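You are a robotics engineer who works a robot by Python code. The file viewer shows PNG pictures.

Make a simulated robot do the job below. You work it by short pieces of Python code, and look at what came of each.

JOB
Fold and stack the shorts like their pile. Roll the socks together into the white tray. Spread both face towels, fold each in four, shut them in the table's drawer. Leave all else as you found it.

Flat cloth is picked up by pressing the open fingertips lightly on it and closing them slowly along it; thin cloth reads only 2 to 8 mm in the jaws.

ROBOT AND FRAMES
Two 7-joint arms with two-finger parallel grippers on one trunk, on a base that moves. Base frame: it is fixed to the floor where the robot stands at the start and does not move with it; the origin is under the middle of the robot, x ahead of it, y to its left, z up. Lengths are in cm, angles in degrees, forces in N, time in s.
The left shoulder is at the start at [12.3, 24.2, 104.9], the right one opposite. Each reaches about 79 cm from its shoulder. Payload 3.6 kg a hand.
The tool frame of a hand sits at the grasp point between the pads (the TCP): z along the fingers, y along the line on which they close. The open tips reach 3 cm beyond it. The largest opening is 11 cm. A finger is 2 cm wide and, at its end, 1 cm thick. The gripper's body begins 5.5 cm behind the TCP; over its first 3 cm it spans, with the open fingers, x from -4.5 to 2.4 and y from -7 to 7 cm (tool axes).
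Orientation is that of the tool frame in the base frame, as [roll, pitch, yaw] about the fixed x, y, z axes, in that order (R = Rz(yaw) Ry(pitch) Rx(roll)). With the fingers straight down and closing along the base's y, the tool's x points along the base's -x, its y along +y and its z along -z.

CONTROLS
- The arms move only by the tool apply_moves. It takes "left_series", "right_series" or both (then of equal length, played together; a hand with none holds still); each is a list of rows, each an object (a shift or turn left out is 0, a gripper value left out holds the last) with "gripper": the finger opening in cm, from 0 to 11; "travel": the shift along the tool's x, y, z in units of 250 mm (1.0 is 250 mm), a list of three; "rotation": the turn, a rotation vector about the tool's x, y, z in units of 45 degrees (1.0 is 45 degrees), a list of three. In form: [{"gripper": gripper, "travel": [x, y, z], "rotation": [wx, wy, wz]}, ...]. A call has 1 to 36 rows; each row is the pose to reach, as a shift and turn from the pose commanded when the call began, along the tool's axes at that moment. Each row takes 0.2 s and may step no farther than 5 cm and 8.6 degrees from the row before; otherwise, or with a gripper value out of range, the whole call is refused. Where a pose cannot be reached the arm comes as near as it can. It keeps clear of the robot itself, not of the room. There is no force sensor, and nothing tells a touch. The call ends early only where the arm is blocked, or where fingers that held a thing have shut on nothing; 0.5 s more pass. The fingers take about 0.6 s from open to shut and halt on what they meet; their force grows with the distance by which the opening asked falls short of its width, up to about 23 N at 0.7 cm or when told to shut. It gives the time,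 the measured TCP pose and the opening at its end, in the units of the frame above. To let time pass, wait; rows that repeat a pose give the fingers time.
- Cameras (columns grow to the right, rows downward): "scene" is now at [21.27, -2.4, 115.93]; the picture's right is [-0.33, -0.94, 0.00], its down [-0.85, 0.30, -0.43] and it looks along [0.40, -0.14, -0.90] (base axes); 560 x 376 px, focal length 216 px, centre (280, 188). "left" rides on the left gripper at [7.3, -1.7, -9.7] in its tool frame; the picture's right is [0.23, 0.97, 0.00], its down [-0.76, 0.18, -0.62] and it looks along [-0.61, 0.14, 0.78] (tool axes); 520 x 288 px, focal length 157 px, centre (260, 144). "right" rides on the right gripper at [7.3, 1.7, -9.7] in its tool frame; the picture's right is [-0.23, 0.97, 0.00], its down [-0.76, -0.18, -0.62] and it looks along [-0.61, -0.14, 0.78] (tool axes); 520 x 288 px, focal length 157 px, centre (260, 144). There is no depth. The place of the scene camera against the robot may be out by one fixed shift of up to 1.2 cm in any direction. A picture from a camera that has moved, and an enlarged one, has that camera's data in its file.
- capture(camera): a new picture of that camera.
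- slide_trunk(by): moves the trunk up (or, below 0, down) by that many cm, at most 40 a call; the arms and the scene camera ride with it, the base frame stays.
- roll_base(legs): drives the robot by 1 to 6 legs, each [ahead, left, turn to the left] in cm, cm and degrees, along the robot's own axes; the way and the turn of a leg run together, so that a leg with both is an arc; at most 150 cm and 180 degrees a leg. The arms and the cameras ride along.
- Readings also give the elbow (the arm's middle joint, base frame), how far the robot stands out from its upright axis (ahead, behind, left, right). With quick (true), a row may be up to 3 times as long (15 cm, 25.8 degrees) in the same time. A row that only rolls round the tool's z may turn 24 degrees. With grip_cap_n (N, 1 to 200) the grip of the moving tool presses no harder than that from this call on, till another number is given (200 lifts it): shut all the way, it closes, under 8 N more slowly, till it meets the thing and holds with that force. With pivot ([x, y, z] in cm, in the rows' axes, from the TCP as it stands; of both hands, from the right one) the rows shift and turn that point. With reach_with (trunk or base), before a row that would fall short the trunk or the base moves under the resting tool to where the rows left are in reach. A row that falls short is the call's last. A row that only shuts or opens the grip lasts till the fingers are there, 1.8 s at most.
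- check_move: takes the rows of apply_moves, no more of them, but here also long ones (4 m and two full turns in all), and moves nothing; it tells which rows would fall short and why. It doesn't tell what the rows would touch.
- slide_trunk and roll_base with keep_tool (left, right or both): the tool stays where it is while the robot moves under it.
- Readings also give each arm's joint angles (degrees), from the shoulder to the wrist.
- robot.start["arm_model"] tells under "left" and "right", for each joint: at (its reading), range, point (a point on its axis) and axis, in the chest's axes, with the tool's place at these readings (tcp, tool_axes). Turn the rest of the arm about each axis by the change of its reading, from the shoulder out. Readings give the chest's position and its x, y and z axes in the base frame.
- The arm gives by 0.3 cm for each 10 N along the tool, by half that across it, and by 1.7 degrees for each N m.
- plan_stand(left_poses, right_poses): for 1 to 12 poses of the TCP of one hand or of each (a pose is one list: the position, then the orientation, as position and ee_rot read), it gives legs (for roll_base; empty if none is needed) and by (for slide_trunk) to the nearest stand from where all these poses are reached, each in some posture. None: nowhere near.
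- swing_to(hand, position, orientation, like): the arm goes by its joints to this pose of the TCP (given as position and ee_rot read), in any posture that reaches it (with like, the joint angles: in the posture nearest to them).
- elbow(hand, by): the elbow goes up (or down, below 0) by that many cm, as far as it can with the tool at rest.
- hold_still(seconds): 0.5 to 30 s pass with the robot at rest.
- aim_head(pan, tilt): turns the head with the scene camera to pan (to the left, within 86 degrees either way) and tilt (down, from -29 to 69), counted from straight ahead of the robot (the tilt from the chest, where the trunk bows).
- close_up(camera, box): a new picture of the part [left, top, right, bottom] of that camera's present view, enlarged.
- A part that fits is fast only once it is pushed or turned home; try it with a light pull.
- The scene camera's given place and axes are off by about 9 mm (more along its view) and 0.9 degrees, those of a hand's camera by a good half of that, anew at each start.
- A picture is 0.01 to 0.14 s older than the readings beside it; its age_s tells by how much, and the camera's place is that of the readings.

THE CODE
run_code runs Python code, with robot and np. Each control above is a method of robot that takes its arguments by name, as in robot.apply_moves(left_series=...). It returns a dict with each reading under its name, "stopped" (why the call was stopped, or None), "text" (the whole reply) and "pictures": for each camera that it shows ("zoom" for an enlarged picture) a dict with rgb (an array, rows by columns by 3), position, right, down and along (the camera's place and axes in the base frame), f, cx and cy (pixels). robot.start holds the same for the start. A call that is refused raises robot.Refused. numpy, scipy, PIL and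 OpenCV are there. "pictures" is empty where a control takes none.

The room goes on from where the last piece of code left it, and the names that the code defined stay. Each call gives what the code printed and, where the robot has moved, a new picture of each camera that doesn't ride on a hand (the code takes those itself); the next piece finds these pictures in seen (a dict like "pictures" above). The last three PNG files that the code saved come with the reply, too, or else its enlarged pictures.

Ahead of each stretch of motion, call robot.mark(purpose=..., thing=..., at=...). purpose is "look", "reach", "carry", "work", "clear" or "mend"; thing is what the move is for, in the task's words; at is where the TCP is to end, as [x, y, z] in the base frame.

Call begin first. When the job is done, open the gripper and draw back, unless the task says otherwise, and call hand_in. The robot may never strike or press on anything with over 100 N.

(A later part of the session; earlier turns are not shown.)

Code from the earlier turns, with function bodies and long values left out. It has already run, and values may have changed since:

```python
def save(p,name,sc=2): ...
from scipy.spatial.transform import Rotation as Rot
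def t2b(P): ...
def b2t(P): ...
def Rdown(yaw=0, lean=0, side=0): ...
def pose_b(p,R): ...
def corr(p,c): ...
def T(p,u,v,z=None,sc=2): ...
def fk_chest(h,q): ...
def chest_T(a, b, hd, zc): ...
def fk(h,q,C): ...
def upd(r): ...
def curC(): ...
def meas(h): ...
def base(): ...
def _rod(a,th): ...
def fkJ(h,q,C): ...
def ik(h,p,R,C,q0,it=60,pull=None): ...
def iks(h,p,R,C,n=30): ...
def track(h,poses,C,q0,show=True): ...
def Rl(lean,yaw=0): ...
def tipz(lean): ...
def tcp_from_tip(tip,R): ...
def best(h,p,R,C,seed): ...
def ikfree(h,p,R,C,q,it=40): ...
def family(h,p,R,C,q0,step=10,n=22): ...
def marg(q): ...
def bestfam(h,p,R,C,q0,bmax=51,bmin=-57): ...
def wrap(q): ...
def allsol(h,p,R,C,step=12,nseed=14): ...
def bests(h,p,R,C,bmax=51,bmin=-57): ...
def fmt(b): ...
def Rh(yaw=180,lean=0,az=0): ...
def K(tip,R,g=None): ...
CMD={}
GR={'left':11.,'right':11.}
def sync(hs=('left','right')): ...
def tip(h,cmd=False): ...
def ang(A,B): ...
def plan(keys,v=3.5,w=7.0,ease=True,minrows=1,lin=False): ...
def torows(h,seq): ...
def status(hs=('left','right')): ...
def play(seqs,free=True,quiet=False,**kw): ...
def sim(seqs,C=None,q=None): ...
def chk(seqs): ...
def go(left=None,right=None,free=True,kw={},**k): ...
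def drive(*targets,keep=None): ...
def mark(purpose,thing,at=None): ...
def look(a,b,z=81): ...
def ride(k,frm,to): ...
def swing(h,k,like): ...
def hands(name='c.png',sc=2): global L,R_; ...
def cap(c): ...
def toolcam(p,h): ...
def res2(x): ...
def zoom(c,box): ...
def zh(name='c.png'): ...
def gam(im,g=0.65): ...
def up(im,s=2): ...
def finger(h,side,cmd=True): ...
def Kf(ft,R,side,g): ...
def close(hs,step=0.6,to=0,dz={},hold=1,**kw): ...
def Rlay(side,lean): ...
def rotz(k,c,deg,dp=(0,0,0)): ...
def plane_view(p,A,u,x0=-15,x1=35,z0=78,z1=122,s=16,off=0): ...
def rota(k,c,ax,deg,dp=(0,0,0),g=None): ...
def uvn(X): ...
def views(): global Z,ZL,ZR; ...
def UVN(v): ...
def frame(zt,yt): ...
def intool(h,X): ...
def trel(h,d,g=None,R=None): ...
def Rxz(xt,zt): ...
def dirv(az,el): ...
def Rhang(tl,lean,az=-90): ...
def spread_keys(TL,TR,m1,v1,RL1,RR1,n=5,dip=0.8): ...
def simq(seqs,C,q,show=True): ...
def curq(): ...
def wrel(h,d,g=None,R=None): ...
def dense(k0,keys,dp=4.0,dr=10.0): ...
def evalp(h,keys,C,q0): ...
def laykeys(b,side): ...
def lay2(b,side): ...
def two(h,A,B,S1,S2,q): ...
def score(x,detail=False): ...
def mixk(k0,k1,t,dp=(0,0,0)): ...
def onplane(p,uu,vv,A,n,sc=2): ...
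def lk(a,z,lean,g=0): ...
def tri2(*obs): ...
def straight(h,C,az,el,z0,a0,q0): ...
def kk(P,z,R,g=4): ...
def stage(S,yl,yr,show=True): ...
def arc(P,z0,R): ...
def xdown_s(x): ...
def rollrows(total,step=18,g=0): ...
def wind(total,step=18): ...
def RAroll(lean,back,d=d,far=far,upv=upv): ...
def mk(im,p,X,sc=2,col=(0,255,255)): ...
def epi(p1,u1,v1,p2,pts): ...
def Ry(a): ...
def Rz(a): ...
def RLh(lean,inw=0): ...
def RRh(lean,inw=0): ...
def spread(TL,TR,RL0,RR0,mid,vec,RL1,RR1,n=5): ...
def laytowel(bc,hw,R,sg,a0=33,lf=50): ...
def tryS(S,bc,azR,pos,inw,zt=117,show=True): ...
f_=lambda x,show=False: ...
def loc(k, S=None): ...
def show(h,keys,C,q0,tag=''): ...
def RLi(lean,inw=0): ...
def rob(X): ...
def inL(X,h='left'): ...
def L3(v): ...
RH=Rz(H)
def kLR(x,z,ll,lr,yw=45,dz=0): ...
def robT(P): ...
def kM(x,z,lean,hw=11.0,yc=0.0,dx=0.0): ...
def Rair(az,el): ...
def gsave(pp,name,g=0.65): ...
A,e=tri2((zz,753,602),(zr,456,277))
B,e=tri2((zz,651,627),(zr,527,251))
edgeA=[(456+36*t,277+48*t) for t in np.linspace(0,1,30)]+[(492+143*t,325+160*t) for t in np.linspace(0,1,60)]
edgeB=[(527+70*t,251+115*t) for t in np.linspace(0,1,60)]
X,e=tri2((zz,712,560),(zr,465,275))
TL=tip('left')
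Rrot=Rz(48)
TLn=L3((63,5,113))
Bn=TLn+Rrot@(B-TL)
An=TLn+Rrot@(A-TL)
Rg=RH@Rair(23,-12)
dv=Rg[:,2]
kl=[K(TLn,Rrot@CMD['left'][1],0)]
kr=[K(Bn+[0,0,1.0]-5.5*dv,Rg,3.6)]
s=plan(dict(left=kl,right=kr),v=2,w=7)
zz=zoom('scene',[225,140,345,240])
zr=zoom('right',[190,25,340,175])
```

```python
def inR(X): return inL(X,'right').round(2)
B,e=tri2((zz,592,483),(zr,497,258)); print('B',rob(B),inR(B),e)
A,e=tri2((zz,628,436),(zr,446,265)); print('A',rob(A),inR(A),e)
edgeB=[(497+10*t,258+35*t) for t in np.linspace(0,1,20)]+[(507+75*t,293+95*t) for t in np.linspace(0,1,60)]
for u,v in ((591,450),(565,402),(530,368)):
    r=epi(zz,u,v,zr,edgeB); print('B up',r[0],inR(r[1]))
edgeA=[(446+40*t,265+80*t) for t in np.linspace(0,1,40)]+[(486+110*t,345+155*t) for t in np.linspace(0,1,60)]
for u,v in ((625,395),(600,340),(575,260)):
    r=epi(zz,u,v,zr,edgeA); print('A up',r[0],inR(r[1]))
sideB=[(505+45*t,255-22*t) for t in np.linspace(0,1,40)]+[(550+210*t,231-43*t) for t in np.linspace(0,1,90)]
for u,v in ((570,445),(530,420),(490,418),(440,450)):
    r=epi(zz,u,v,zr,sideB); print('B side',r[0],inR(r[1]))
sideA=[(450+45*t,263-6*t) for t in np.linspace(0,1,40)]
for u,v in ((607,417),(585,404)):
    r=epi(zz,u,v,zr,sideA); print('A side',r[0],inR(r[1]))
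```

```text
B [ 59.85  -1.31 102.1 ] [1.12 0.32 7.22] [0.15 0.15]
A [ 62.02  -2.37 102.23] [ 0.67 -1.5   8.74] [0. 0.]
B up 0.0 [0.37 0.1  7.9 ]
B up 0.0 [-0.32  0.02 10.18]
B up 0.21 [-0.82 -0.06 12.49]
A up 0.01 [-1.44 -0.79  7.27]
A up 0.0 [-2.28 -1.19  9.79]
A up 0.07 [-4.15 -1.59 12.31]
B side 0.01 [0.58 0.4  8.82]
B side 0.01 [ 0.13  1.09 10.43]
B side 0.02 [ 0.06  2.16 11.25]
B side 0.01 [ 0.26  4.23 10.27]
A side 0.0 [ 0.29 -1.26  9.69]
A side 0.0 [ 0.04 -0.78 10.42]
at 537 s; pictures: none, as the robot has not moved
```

```python
Rn=CMD['right'][1]@Rz(-20)
k=trel('right',(0.45,1.15,6.85),2.3,Rn)
k0=mixk((CMD['right'][0],CMD['right'][1],GR['right']),k,0.5); k0=(trel('right',(0.4,1.1,3.2))[0],Rn,2.3)
mark('mend','green face towel',k[0])
go(right=[k0,k],v=1.6,w=8,free=False)
zz=zoom('scene',[235,150,335,230]); gsave(zz,'z.png',0.7)
zr=zoom('right',[190,40,340,175]); gsave(zr,'zr.png',0.7)
```

```text
rows 7 t 538.4
  right tip [ 49.22  32.7  102.22] d [0.03 0.05 0.02] dR0.4 w 2.35 elb [ 54. -12. 107.] q [84, 27, -87, 112, 19, -73, 83]
at 539 s; pictures: scene, z.png, zr.png
```

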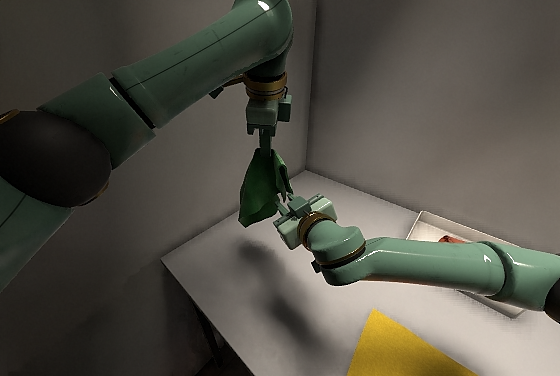

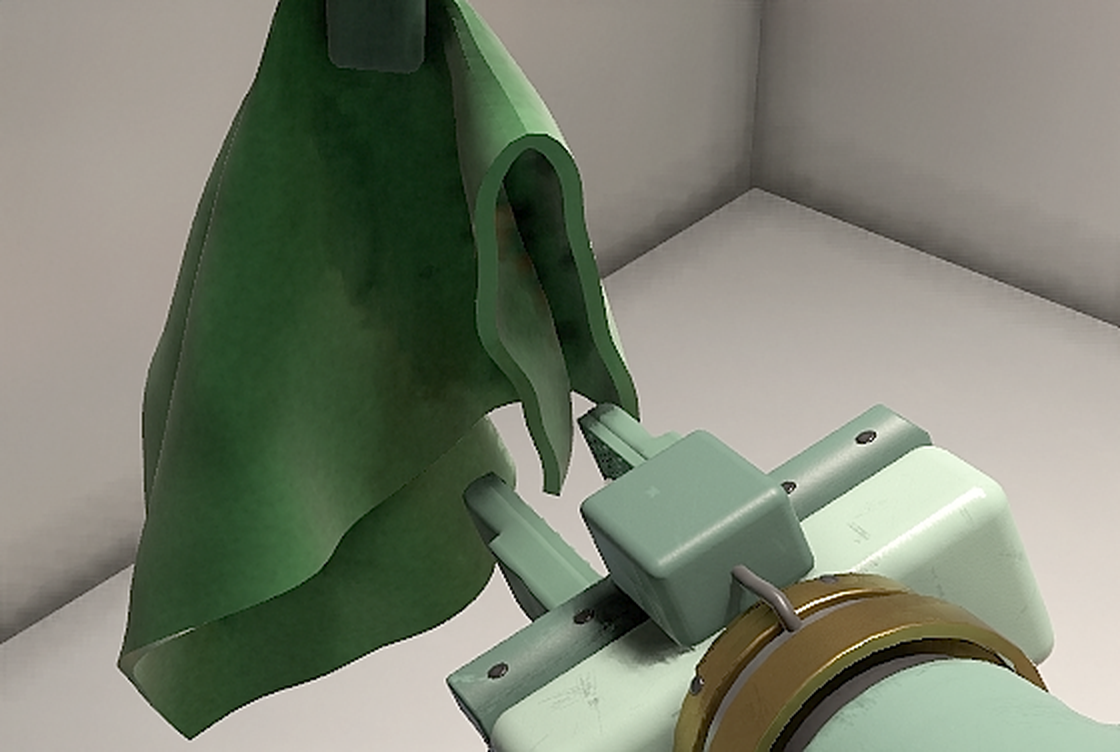

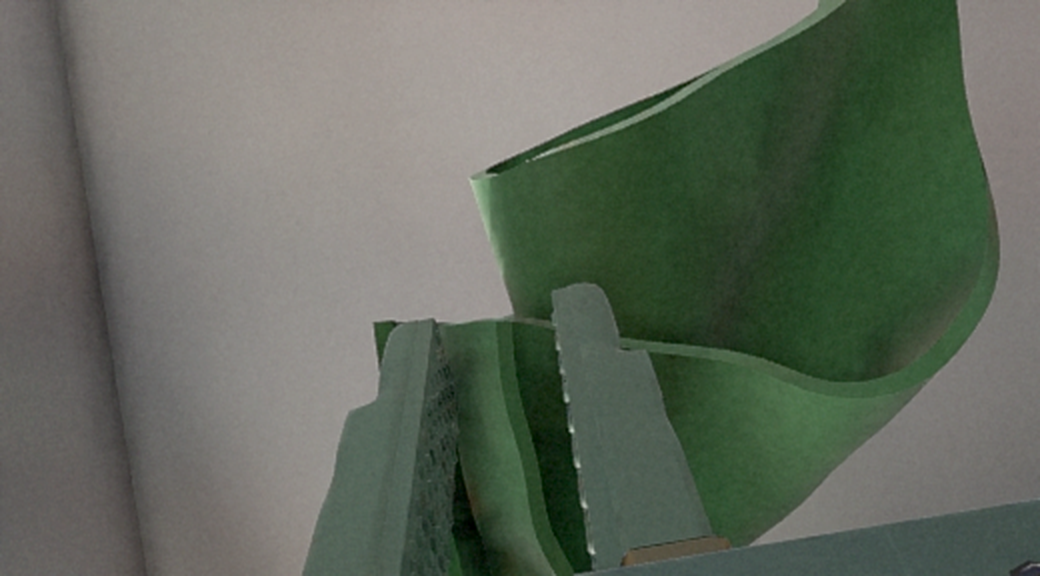

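```python
B,e=tri2((zz,552,493),(zr,504,321)); print('B',inR(B),e)
A,e=tri2((zz,637,421),(zr,377,323)); print('A',inR(A),e)
```

```text
B [0.94 0.21 2.22] [0.07 0.07]
A [ 1.01 -2.65  3.22] [0.22 0.22]
at 539 s; pictures: none, as the robot has not moved
```

```python
go(right=[trel('right',(-0.1,-0.6,0.1),3.4),trel('right',(-0.2,-0.6,1.1),3.4)],v=0.7,w=8,free=False)
zz=zoom('scene',[235,150,335,230]); gsave(zz,'z.png',0.7)
zr=zoom('right',[190,40,340,175]); gsave(zr,'zr.png',0.7)
```

```text
rows 4 t 540.4
  right tip [ 50.15  33.43 102.37] d [ 0.01 -0.05  0.01] dR0.4 w 3.43 elb [ 54. -12. 107.] q [85, 27, -87, 109, 19, -70, 81]
at 541 s; pictures: scene, z.png, zr.png
```

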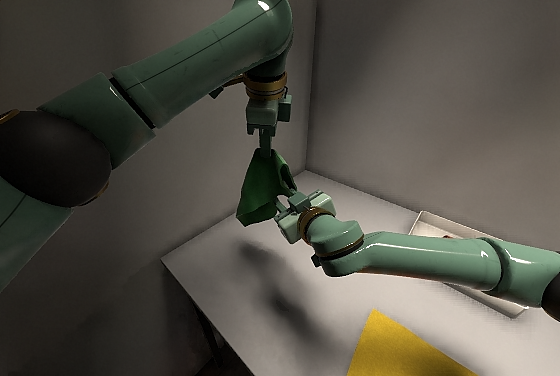

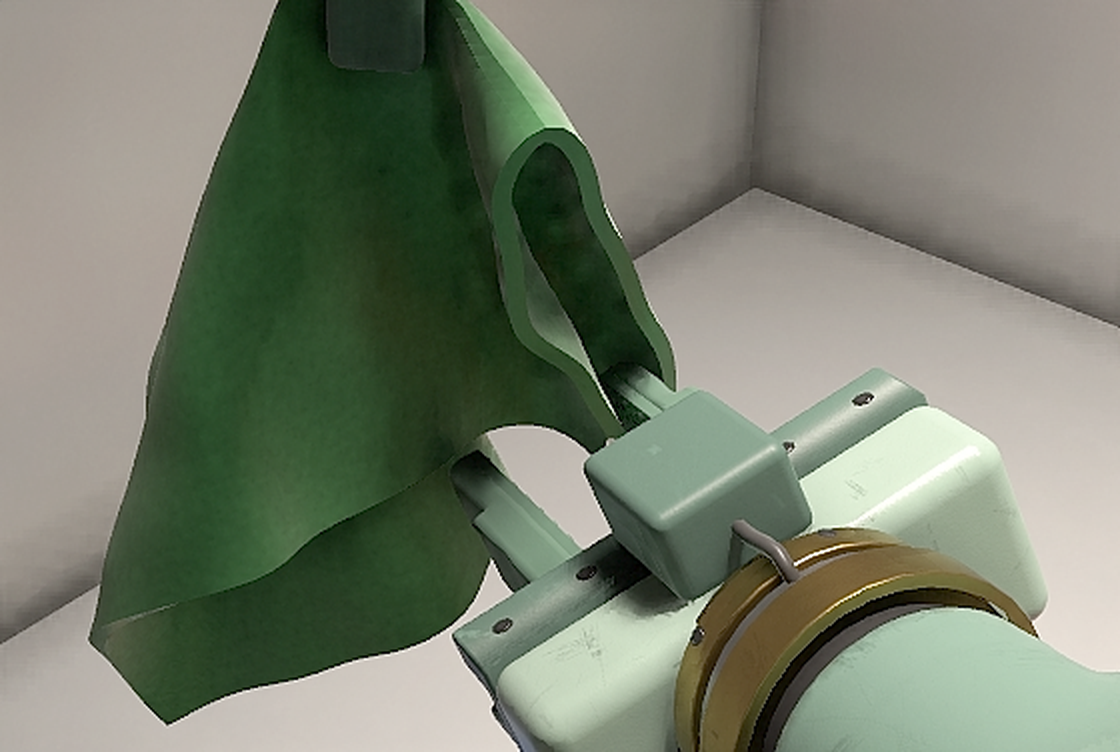

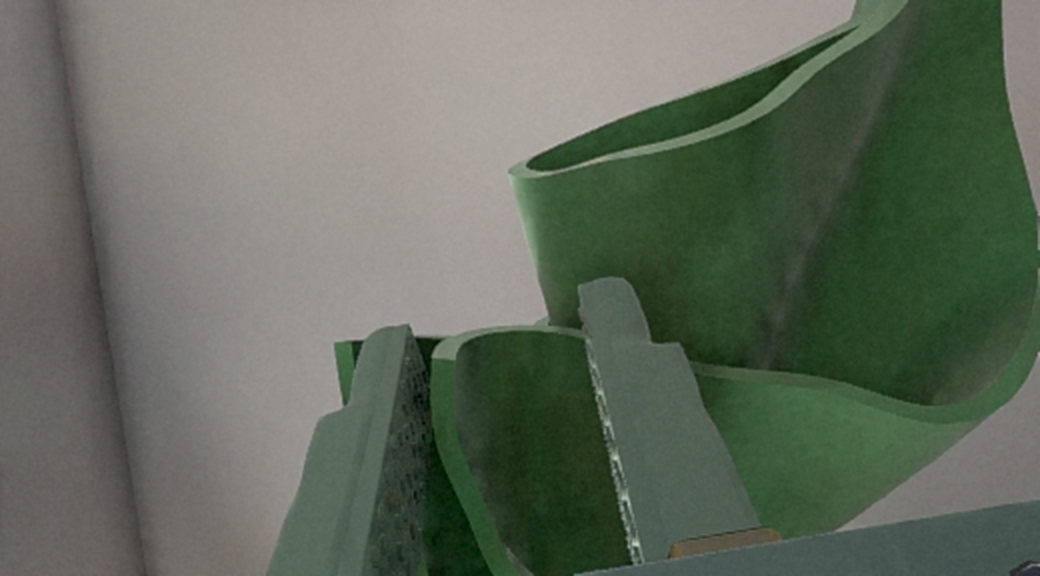

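```python
B,e=tri2((zz,620,445),(zr,443,348)); print('B',inR(B),e)
close(['right'],step=1.2,hold=1); sync()
zz=zoom('scene',[235,150,335,230]); gsave(zz,'z.png',0.7)
zr=zoom('right',[190,40,340,175]); gsave(zr,'zr.png',0.7)
```

```text
B [ 1.06 -1.13  1.44] [0.26 0.26]
rows 4 t 549.3
  right tip [ 50.13  33.4  102.39] d [-0.   -0.08  0.02] dR0.2 w 0.37 elb [ 54. -12. 107.] q [84, 27, -87, 109, 19, -70, 81]
at 549 s; pictures: scene, z.png, zr.png
```

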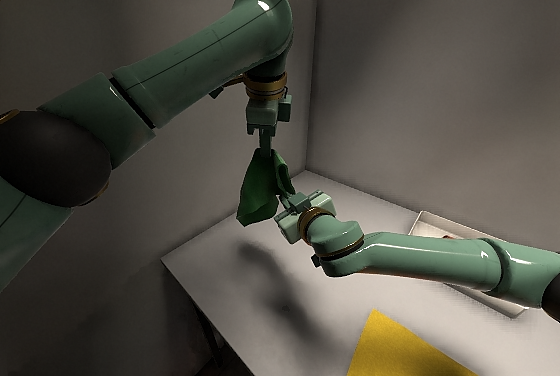

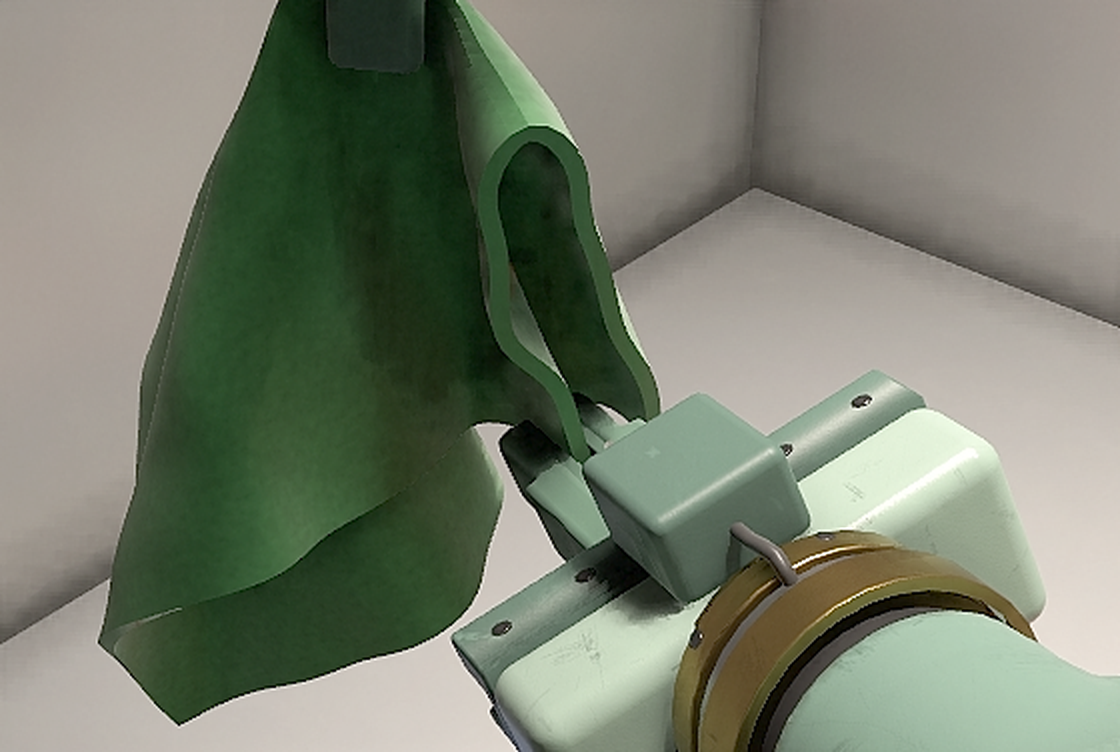

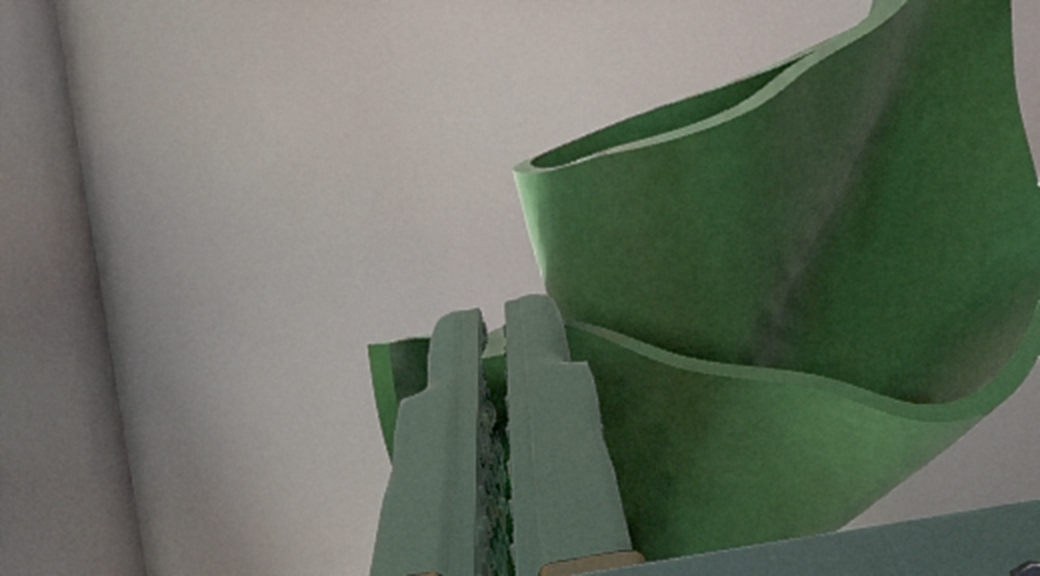

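```python
RL0=CMD['left'][1]; RR0=CMD['right'][1]
RLg=RH@Rair(-32,-12); RRhang=RH@RRh(14,0)
def mixR(A_,B_,t): return A_@Rot.from_rotvec(Rot.from_matrix(A_.T@B_).as_rotvec()*t).as_matrix()
kl=[K(L3((63,7,115)),RL0,4.0),K(L3((60,16,111)),mixR(RL0,RLg,0.2),4.5),K(L3((55,16,102)),mixR(RL0,RLg,0.65),4.5),K(L3((50,9,97.5)),RLg,4.5)]
kr=[K(L3((62.5,-1.5,104)),RR0,0),K(L3((62,-5,111)),mixR(RR0,RRhang,0.3),0),K(L3((61,-7,116)),mixR(RR0,RRhang,0.75),0),K(L3((60,-7,117)),RRhang,0)]
s=plan(dict(left=kl,right=kr),v=3.3,w=8); sim(s); chk(s); print(len(s['left']))
print(min(np.linalg.norm((a_[0]-d1*a_[1][:,2])-(b_[0]-d2*b_[1][:,2])) for a_,b_ in zip(s['left'],s['right']) for d1 in (-3,3,8,14) for d2 in (-3,3,8,14)))
```

```text
left 0 [ 46.  36. 117.] [ 114.    4.  -73.   54.  125. -134.    2.] err0.0 elb [ 16.  34. 124.]
   left 2 [ 43.  39. 117.] [ 114.   13.  -71.   63.  127. -132.    6.] err0.0 elb [ 13.  38. 123.]
   left 5 [ 36.  43. 113.] [ 101.   37.  -63.   94.  119. -117.   11.] err0.0 elb [  2.  45. 117.]
   left 7 [ 33.  42. 109.] [  87.   47.  -55.  109.  107. -100.   15.] err0.0 elb [ -4.  46. 112.]
   left 10 [ 31.  39. 104.] [ 63.  57. -46. 126.  79. -70.  24.] err0.0 elb [-11.  44. 105.]
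   left 12 [ 31.  36. 101.] [ 47.  55. -42. 133.  52. -58.  39.] err0.0 elb [-13.  42. 101.]
   left 15 [32. 31. 98.] [ 26.  41. -39. 138.  19. -55.  54.] err0.0 elb [-13.  35.  92.]
   left max elbow b 46 min 34, minz 92 maxerr 0.0 minmarg 6
   right 0 [ 49.  30. 103.] [ 85.  28. -87. 111.  20. -70.  81.] err0.0 elb [ 54. -12. 108.]
   right 2 [ 50.  28. 106.] [ 92.  34. -87. 115.  33. -68.  73.] err0.0 elb [ 56. -15. 111.]
   right 5 [ 52.  26. 113.] [115.  36. -92. 108.  76. -65.  42.] err0.0 elb [ 55. -16. 122.]
   right 7 [ 52.  25. 116.] [122.  33. -93.  99. 100. -72.  23.] err0.0 elb [ 54. -15. 125.]
   right 10 [ 53.  25. 119.] [128.  23. -94.  81. 126. -92.   6.] err0.0 elb [ 51. -11. 129.]
   right 12 [ 53.  25. 119.] [ 130.   18.  -96.   71.  135. -103.    1.] err0.0 elb [ 50.  -9. 130.]
   right 15 [ 52.  25. 120.] [ 131.   10.  -98.   61.  145. -115.   -2.] err0.0 elb [ 47.  -6. 131.]
   right max elbow b -6 min -16, minz 108 maxerr 0.0 minmarg 19
every row is in reach
16
12.487215079170209
at 549 s; pictures: scene
```

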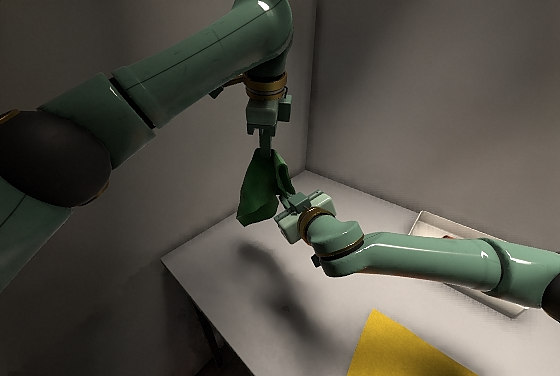

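```python
kl[-2]=K(L3((57,15,102)),mixR(RL0,RLg,0.65),4.5); kl[-1]=K(L3((52,7,98)),RLg,4.5)
kr[-1]=K(L3((61.5,-7,117)),RRhang,0); kr[-2]=K(L3((62,-7,116)),mixR(RR0,RRhang,0.75),0)
mark('mend','green face towel',kr[-1][0])
s=plan(dict(left=kl,right=kr),v=3.3,w=8)
s['left']=[(CMD['left'][0],CMD['left'][1],2.5)]+[(x[0],x[1],max(x[2],3.5)) for x in s['left']]; s['right']=[(CMD['right'][0],CMD['right'][1],0)]+s['right']
play(s)
p=cap('scene'); save(p,'s.png',2)
hands('h.png')
```

```text
rows 17 t 553.4
  left tip [37.32 30.83 98.  ] d [-0.03 -0.07  0.02] dR0.5 w 4.45 elb [-9. 34. 91.] q [29, 35, -39, 135, 22, -59, 51]
  right tip [ 53.73  26.76 117.09] d [-0.02  0.1   0.09] dR0.3 w 0.34 elb [ 47.  -4. 130.] q [129, 8, -96, 54, 144, -117, -4]
at 554 s; pictures: scene, s.png, h.png
```

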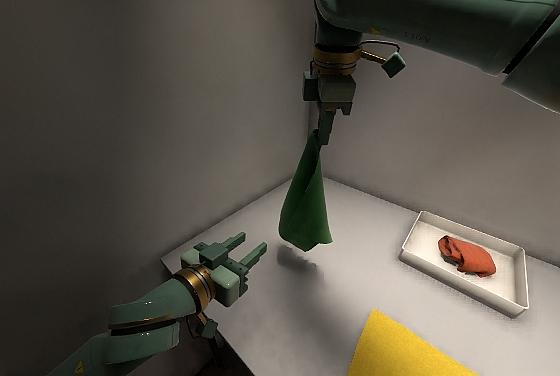

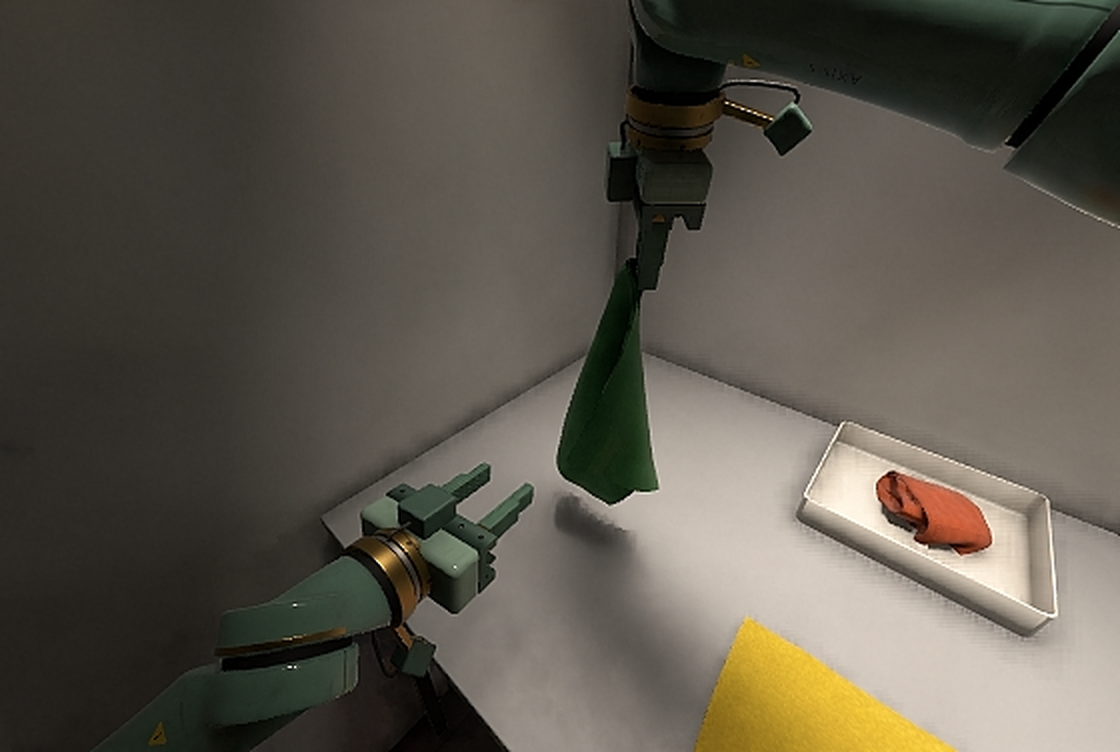

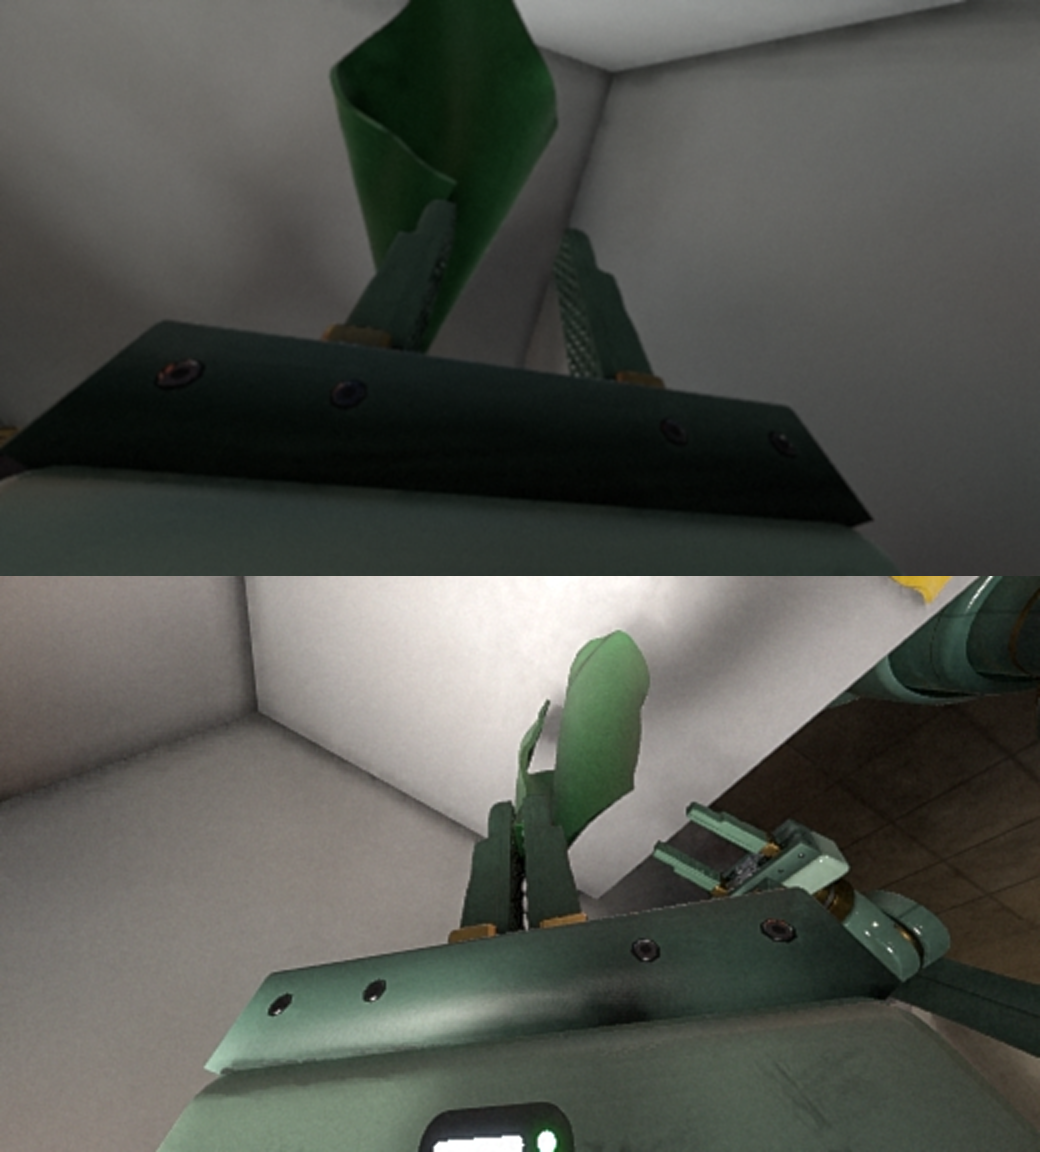

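```python
zz=zoom('scene',[240,120,370,260]); gsave(zz,'z.png',0.6)
zl=zoom('left',[140,0,320,150]); gsave(zl,'zl.png',0.55)
zr=zoom('right',[220,15,360,150]); gsave(zr,'zr.png',1.0)
```

```text
at 557 s; pictures: z.png, zl.png, zr.png
```

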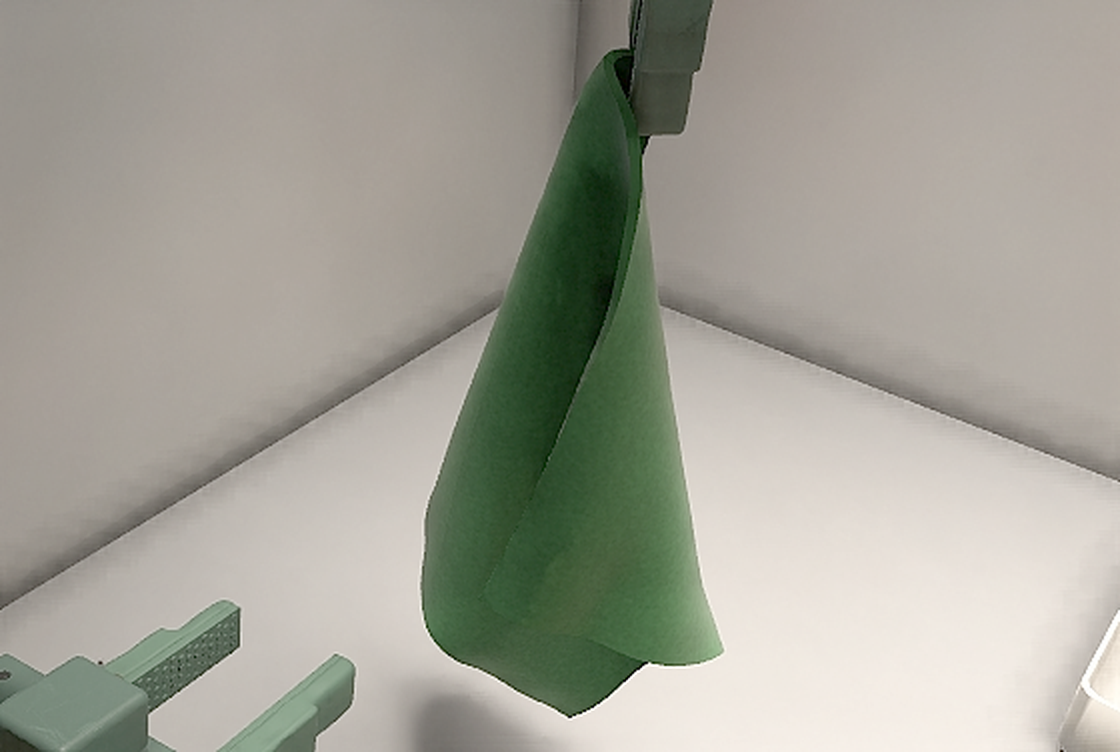

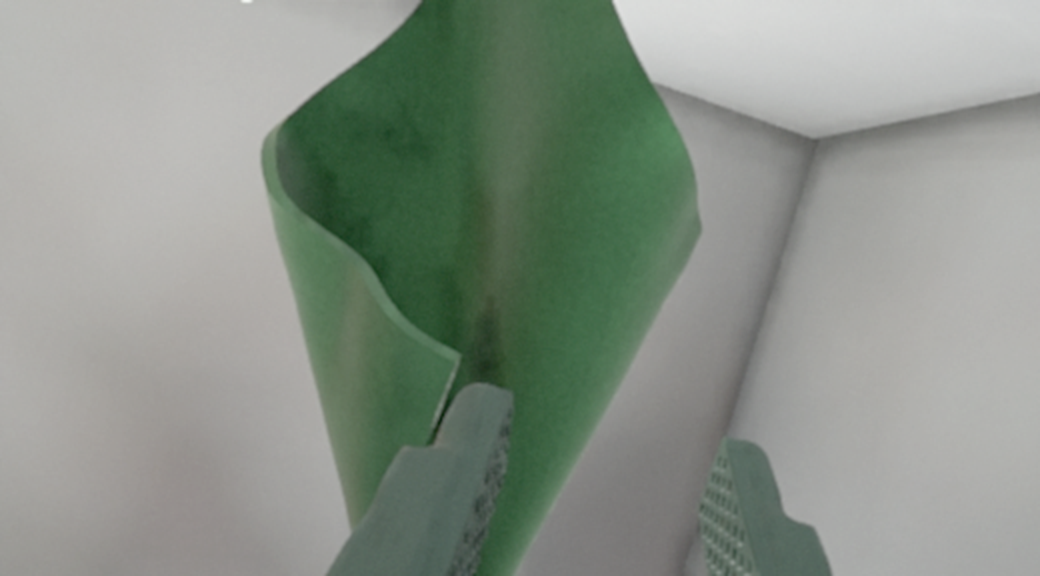

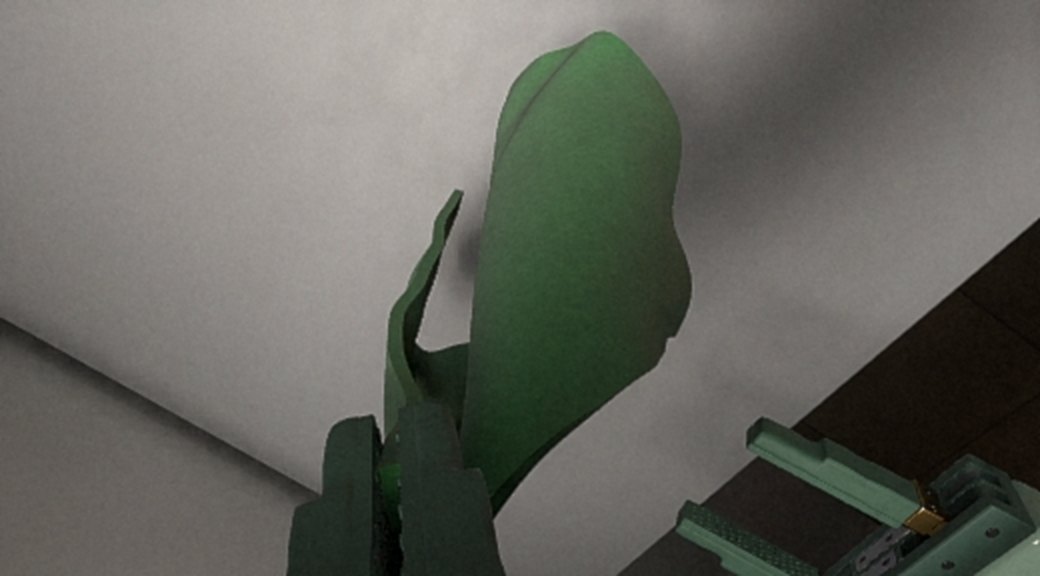

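```python
A,e=tri2((zz,487,600),(zl,458,355)); print('A',rob(A),inL(A).round(2),e)
X,e=tri2((zr,672,337),(zl,458,355)); print('A by hands',rob(X),e)
low=[(458-60*t,355-42*t) for t in np.linspace(0,1,30)]+[(398-38*t,313-55*t) for t in np.linspace(0,1,30)]+[(360-85*t,258-68*t) for t in np.linspace(0,1,40)]+[(275-8*t,190-50*t) for t in np.linspace(0,1,20)]
for u,v in ((540,625),(600,643),(660,664),(722,652)):
    r=epi(zz,u,v,zl,low); print('lower edge',round(r[0],2),rob(r[1]).round(1))
X,e=tri2((zz,570,717),(zr,500,130)); print(rob(X),e)
print(rob(tip('right')),np.linalg.norm(A-tip('right')))
```

```text
A [55.66 -1.32 97.89] [-1.47 -5.09 10.39] [0.41 0.41]
A by hands [54.49  0.06 97.71] [0.12 0.12]
lower edge 0.01 [55.1 -3.9 96.6]
lower edge 0.01 [55.1 -6.4 95.5]
lower edge 0.01 [55.3 -9.2 94.2]
lower edge 0.16 [ 57.  -12.2  93.2]
[63.03 -7.01 81.43] [0.18 0.18]
[ 61.55  -6.92 117.09] 20.84996752173056
at 557 s; pictures: none, as the robot has not moved
```

```python
A=L3((55.2,-0.8,97.8)); TR=tip('right'); Rrot=Rz(50); TRn=L3((65,-1,117))
An=TRn+Rrot@(A-TR); print(rob(An))
RLg=RH@Rair(-40,-12); dv=RLg[:,2]
kr=[K(TRn,Rrot@CMD['right'][1],0)]; kl=[K(An+[0,0,0.8]-5.5*dv,RLg,4.5)]
s=plan(dict(left=kl,right=kr),v=2,w=7); sim(s); r=chk(s)
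```

```text
[56.23 -1.93 97.71]
   left 0 [35. 30. 99.] [ 30.  35. -40. 134.  22. -59.  51.] err0.0 elb [-9. 35. 91.]
   left 1 [35. 30. 99.] [ 31.  34. -40. 134.  23. -59.  50.] err0.0 elb [-9. 35. 91.]
   left 2 [36. 29. 99.] [ 32.  34. -41. 133.  24. -59.  50.] err0.0 elb [-8. 35. 91.]
   left 4 [ 37.  28. 100.] [ 35.  33. -43. 132.  26. -58.  48.] err0.0 elb [-7. 35. 91.]
   left 5 [ 37.  28. 100.] [ 36.  32. -43. 132.  27. -58.  48.] err0.0 elb [-6. 35. 91.]
   left 6 [ 38.  27. 100.] [ 37.  32. -44. 131.  27. -58.  47.] err0.0 elb [-6. 35. 91.]
   left 8 [ 38.  27. 100.] [ 38.  31. -45. 130.  29. -58.  46.] err0.0 elb [-5. 36. 91.]
   left max elbow b 36 min 35, minz 91 maxerr 0.0 minmarg 10
   right 0 [ 53.  27. 120.] [ 128.    7.  -95.   53.  143. -117.   -8.] err0.0 elb [ 47.  -4. 130.]
   right 1 [ 53.  27. 120.] [ 127.    6.  -93.   51.  142. -118.  -14.] err0.0 elb [ 47.  -3. 129.]
   right 2 [ 53.  28. 120.] [ 126.    5.  -91.   48.  141. -118.  -21.] err0.0 elb [ 46.  -3. 129.]
   right 4 [ 53.  30. 120.] [ 124.    0.  -86.   38.  140. -120.  -38.] err0.0 elb [ 45.  -0. 128.]
   right 5 [ 53.  31. 120.] [ 123.   -3.  -84.   31.  139. -121.  -47.] err0.0 elb [ 43.   1. 127.]
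   right 6 [ 53.  32. 120.] [ 123.   -9.  -82.   19.  139. -122.  -59.] err0.0 elb [ 41.   3. 127.]
   right 8 [ 52.  33. 120.] [ 121.   -9.  -74.   20.  132. -122.  -66.] err0.8 elb [ 41.   3. 127.]
   right max elbow b 4 min -4, minz 127 maxerr 0.8 minmarg 5
right hand would fall short: row 8, 9, 10 (row 8: the arm is stretched; short by 0.5 cm and 3.0 degrees; no clear posture reaches the last pose from here; it does with the base 10.0 cm ahead and 0.0 to the left; it does with the tool turned by [27.0, 12.0, 0.0] degrees about the base axes; with reach_with the robot looks for a place from which the rows are in reach)
at 559 s; pictures: scene
```

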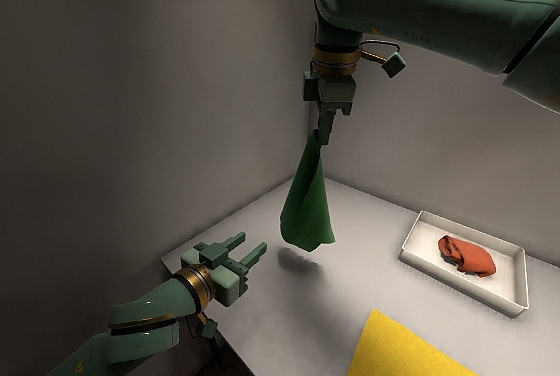

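```python
TRn=L3((63.3,-4.5,117)); An=TRn+Rrot@(A-TR); print(rob(An))
kr=[K(TRn,Rrot@CMD['right'][1],0)]; kl=[K(An+[0,0,0.8]-5.5*dv,RLg,4.5)]
s=plan(dict(left=kl,right=kr),v=2,w=7); sim(s); r=chk(s)
mark('mend','green face towel',kl[-1][0])
play(s)
```

```text
[54.53 -5.43 97.71]
   left 0 [35. 30. 99.] [ 30.  34. -40. 134.  22. -59.  51.] err0.0 elb [-9. 34. 91.]
   left 1 [35. 29. 99.] [ 31.  33. -41. 134.  22. -60.  50.] err0.0 elb [-8. 34. 90.]
   left 2 [36. 28. 99.] [ 32.  32. -42. 134.  23. -61.  50.] err0.0 elb [-7. 34. 90.]
   left 4 [ 37.  26. 100.] [ 34.  29. -44. 133.  23. -62.  49.] err0.0 elb [-5. 34. 90.]
   left 5 [ 38.  25. 100.] [ 35.  27. -46. 132.  24. -63.  49.] err0.0 elb [-4. 33. 90.]
   left 6 [ 38.  24. 100.] [ 36.  26. -47. 132.  24. -63.  48.] err0.0 elb [-3. 33. 90.]
   left 8 [ 39.  23. 100.] [ 37.  24. -48. 131.  24. -64.  48.] err0.0 elb [-2. 33. 90.]
   left max elbow b 34 min 33, minz 90 maxerr 0.0 minmarg 10
   right 0 [ 53.  26. 120.] [ 128.    8.  -95.   54.  143. -117.   -7.] err0.0 elb [ 47.  -4. 130.]
   right 1 [ 53.  27. 120.] [ 127.    8.  -93.   53.  142. -118.  -13.] err0.0 elb [ 47.  -4. 129.]
   right 2 [ 53.  27. 120.] [ 126.    7.  -91.   52.  141. -118.  -20.] err0.0 elb [ 47.  -4. 129.]
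   right 4 [ 53.  28. 120.] [ 124.    6.  -86.   48.  140. -119.  -34.] err0.0 elb [ 47.  -3. 128.]
   right 5 [ 53.  28. 120.] [ 123.    5.  -84.   46.  140. -120.  -42.] err0.0 elb [ 47.  -3. 127.]
   right 6 [ 53.  29. 120.] [ 122.    4.  -82.   42.  140. -121.  -49.] err0.0 elb [ 47.  -2. 127.]
   right 8 [ 53.  29. 120.] [ 121.    2.  -80.   38.  140. -123.  -58.] err0.0 elb [ 46.  -1. 127.]
   right max elbow b -1 min -4, minz 127 maxerr 0.0 minmarg 21
every row is in reach
rows 9 t 563.0
  left tip [42.14 23.05 99.64] d [ 0.04 -0.07 -0.03] dR0.5 w 4.45 elb [-2. 32. 89.] q [36, 23, -48, 131, 24, -64, 47]
  right tip [ 53.43  29.7  116.94] d [-0.   -0.04 -0.06] dR0.2 w 0.34 elb [ 46.  -1. 127.] q [121, 2, -78, 38, 139, -124, -57]
at 563 s; pictures: scene
```

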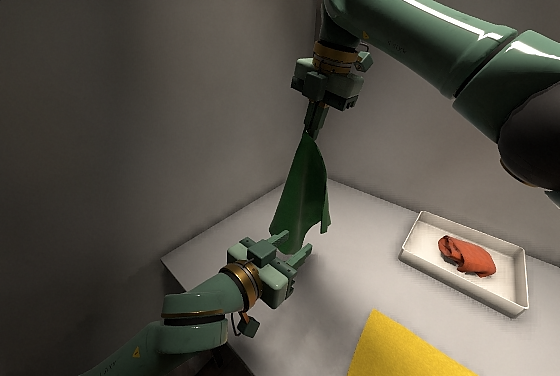

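```python
zz=zoom('scene',[235,170,375,290]); gsave(zz,'z.png',0.6)
zl=zoom('left',[160,10,340,160]); gsave(zl,'zl.png',0.55)
```

```text
at 564 s; pictures: z.png, zl.png
```

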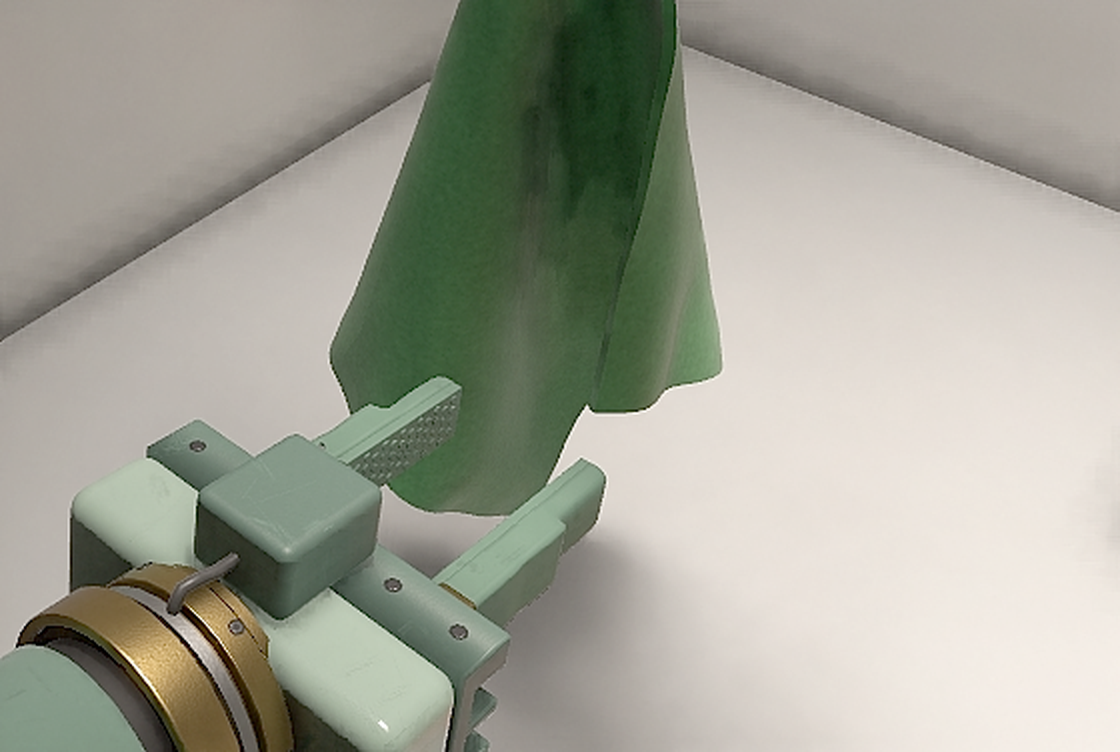

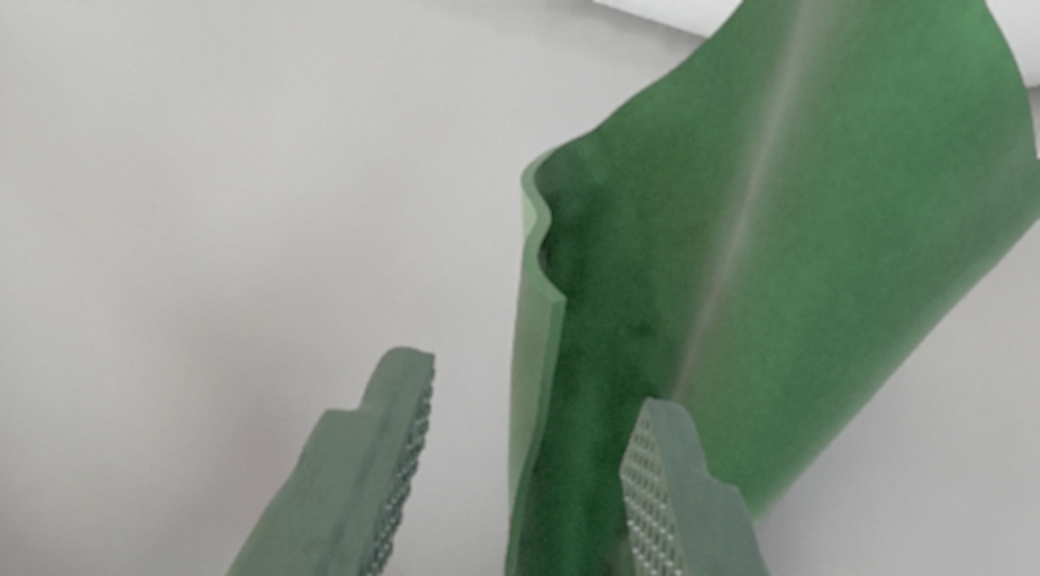

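```python
A,e=tri2((zz,592,409),(zl,561,299)); a_=inL(A); print(a_.round(2),e)
k=trel('left',(a_[0]-0.9,a_[1]+0.0,a_[2]-0.3),4.2)
mark('mend','green face towel',k[0])
go(left=[k],v=2.0,free=False)
zz=zoom('scene',[235,170,375,290]); gsave(zz,'z.png',0.6)
zl=zoom('left',[160,30,340,180]); gsave(zl,'zl.png',0.55)
```

```text
[0.84 0.26 8.79] [0.44 0.44]
rows 6 t 565.4
  left tip [50.48 23.54 97.95] d [ 0.03 -0.01 -0.03] dR0.2 w 4.15 elb [ 4. 32. 91.] q [45, 14, -51, 112, 20, -55, 44]
at 566 s; pictures: scene, z.png, zl.png
```

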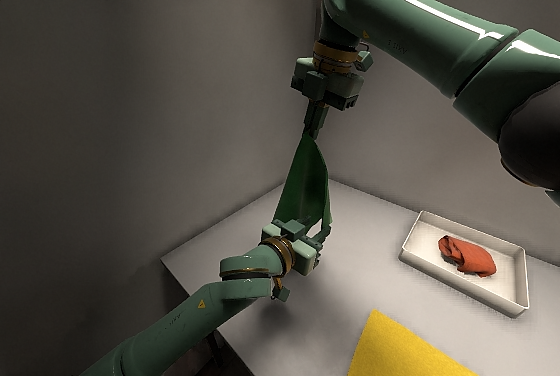

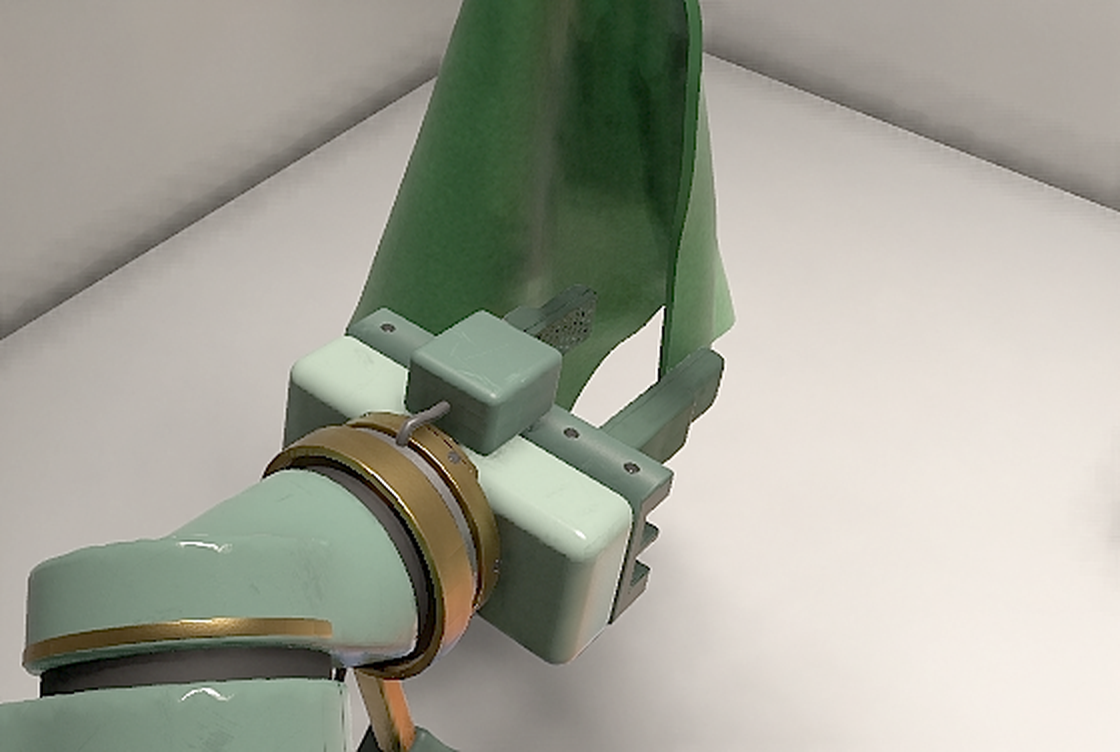

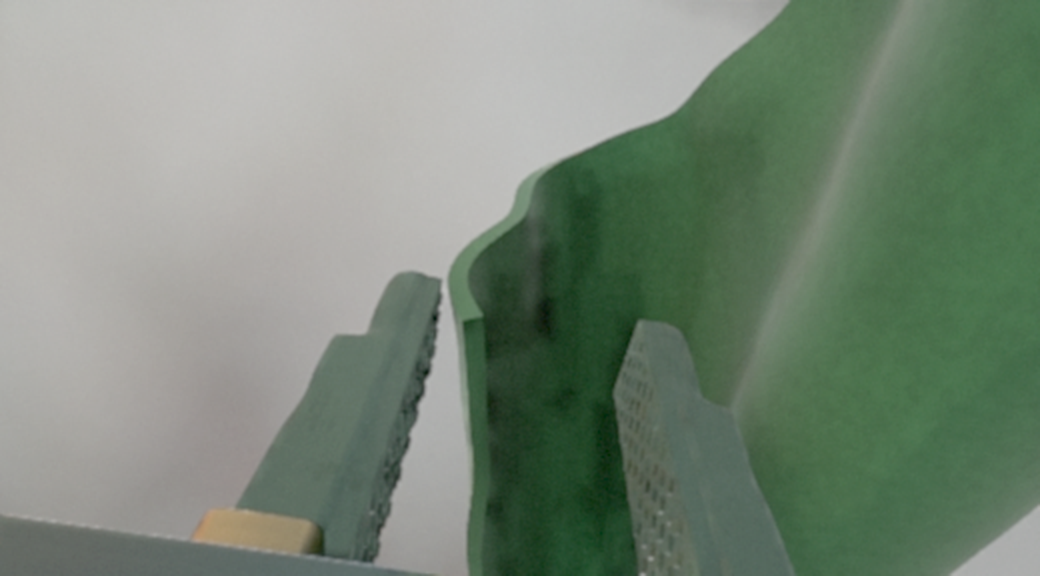

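```python
close(['left'],step=1.4,hold=1); sync()
TL=tip('left'); TR=tip('right'); print(rob(TL),rob(TR),np.linalg.norm(TL-TR))
RL1=RH@RLh(34,4); RR1=RH@RRh(34,0)
ks=spread(TL,TR,CMD['left'][1],CMD['right'][1],L3((70.5,0,109.5)),RH@np.array([0,-22.0,0.]),RL1,RR1)
for h in ks:
    ks[h]=[(k[0]+np.array([0,0,2.5*np.sin(np.pi*(i+1)/5)]),k[1],k[2]) for i,k in enumerate(ks[h])]
s=plan(ks,v=2.8,w=7); sim(s); chk(s); print(len(s['left']))
```

```text
rows 5 t 573.1
  left tip [50.43 23.54 97.96] d [-0.02 -0.01 -0.01] dR0.2 w 0.34 elb [ 4. 32. 91.] q [45, 14, -51, 112, 21, -55, 45]
[56.94 -7.17 97.96] [ 63.27  -4.51 116.94] 20.180821705463632
   left 0 [47. 24. 99.] [ 47.  16. -51. 112.  25. -57.  43.] err0.0 elb [ 4. 33. 92.]
   left 2 [ 46.  28. 101.] [ 58.  23. -53. 113.  43. -66.  37.] err0.0 elb [ 4. 38. 97.]
   left 4 [ 46.  32. 104.] [ 71.  28. -55. 109.  62. -75.  28.] err0.0 elb [  5.  41. 102.]
   left 6 [ 45.  36. 106.] [ 81.  29. -58. 101.  77. -84.  17.] err0.0 elb [  6.  43. 107.]
   left 8 [ 46.  40. 109.] [ 90.  27. -61.  91.  87. -93.   7.] err0.0 elb [  7.  43. 111.]
   left 10 [ 46.  43. 111.] [  97.   22.  -63.   79.   92. -102.   -4.] err0.0 elb [ 10.  42. 115.]
   left 12 [ 47.  45. 112.] [ 101.   18.  -65.   70.   92. -106.  -12.] err0.0 elb [ 12.  40. 117.]
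   left max elbow b 43 min 33, minz 92 maxerr 0.0 minmarg 31
   right 0 [ 54.  29. 120.] [ 121.    2.  -78.   37.  139. -124.  -57.] err0.0 elb [ 46.  -1. 127.]
   right 2 [ 56.  28. 121.] [ 122.    4.  -79.   38.  135. -120.  -53.] err0.0 elb [ 47.  -2. 127.]
   right 4 [ 58.  28. 122.] [ 122.    8.  -81.   43.  130. -114.  -48.] err0.0 elb [ 48.  -4. 127.]
   right 6 [ 60.  28. 120.] [ 122.   12.  -83.   50.  124. -107.  -40.] err0.0 elb [ 49.  -5. 127.]
   right 8 [ 61.  28. 118.] [ 120.   15.  -86.   57.  117. -100.  -31.] err0.0 elb [ 51.  -6. 126.]
   right 10 [ 62.  28. 115.] [118.  18. -90.  64. 109. -94. -19.] err0.0 elb [ 52.  -7. 124.]
   right 12 [ 62.  29. 112.] [116.  18. -93.  67. 104. -90. -12.] err0.0 elb [ 52.  -7. 123.]
   right max elbow b -1 min -7, minz 123 maxerr 0.0 minmarg 25
every row is in reach
13
at 573 s; pictures: scene
```

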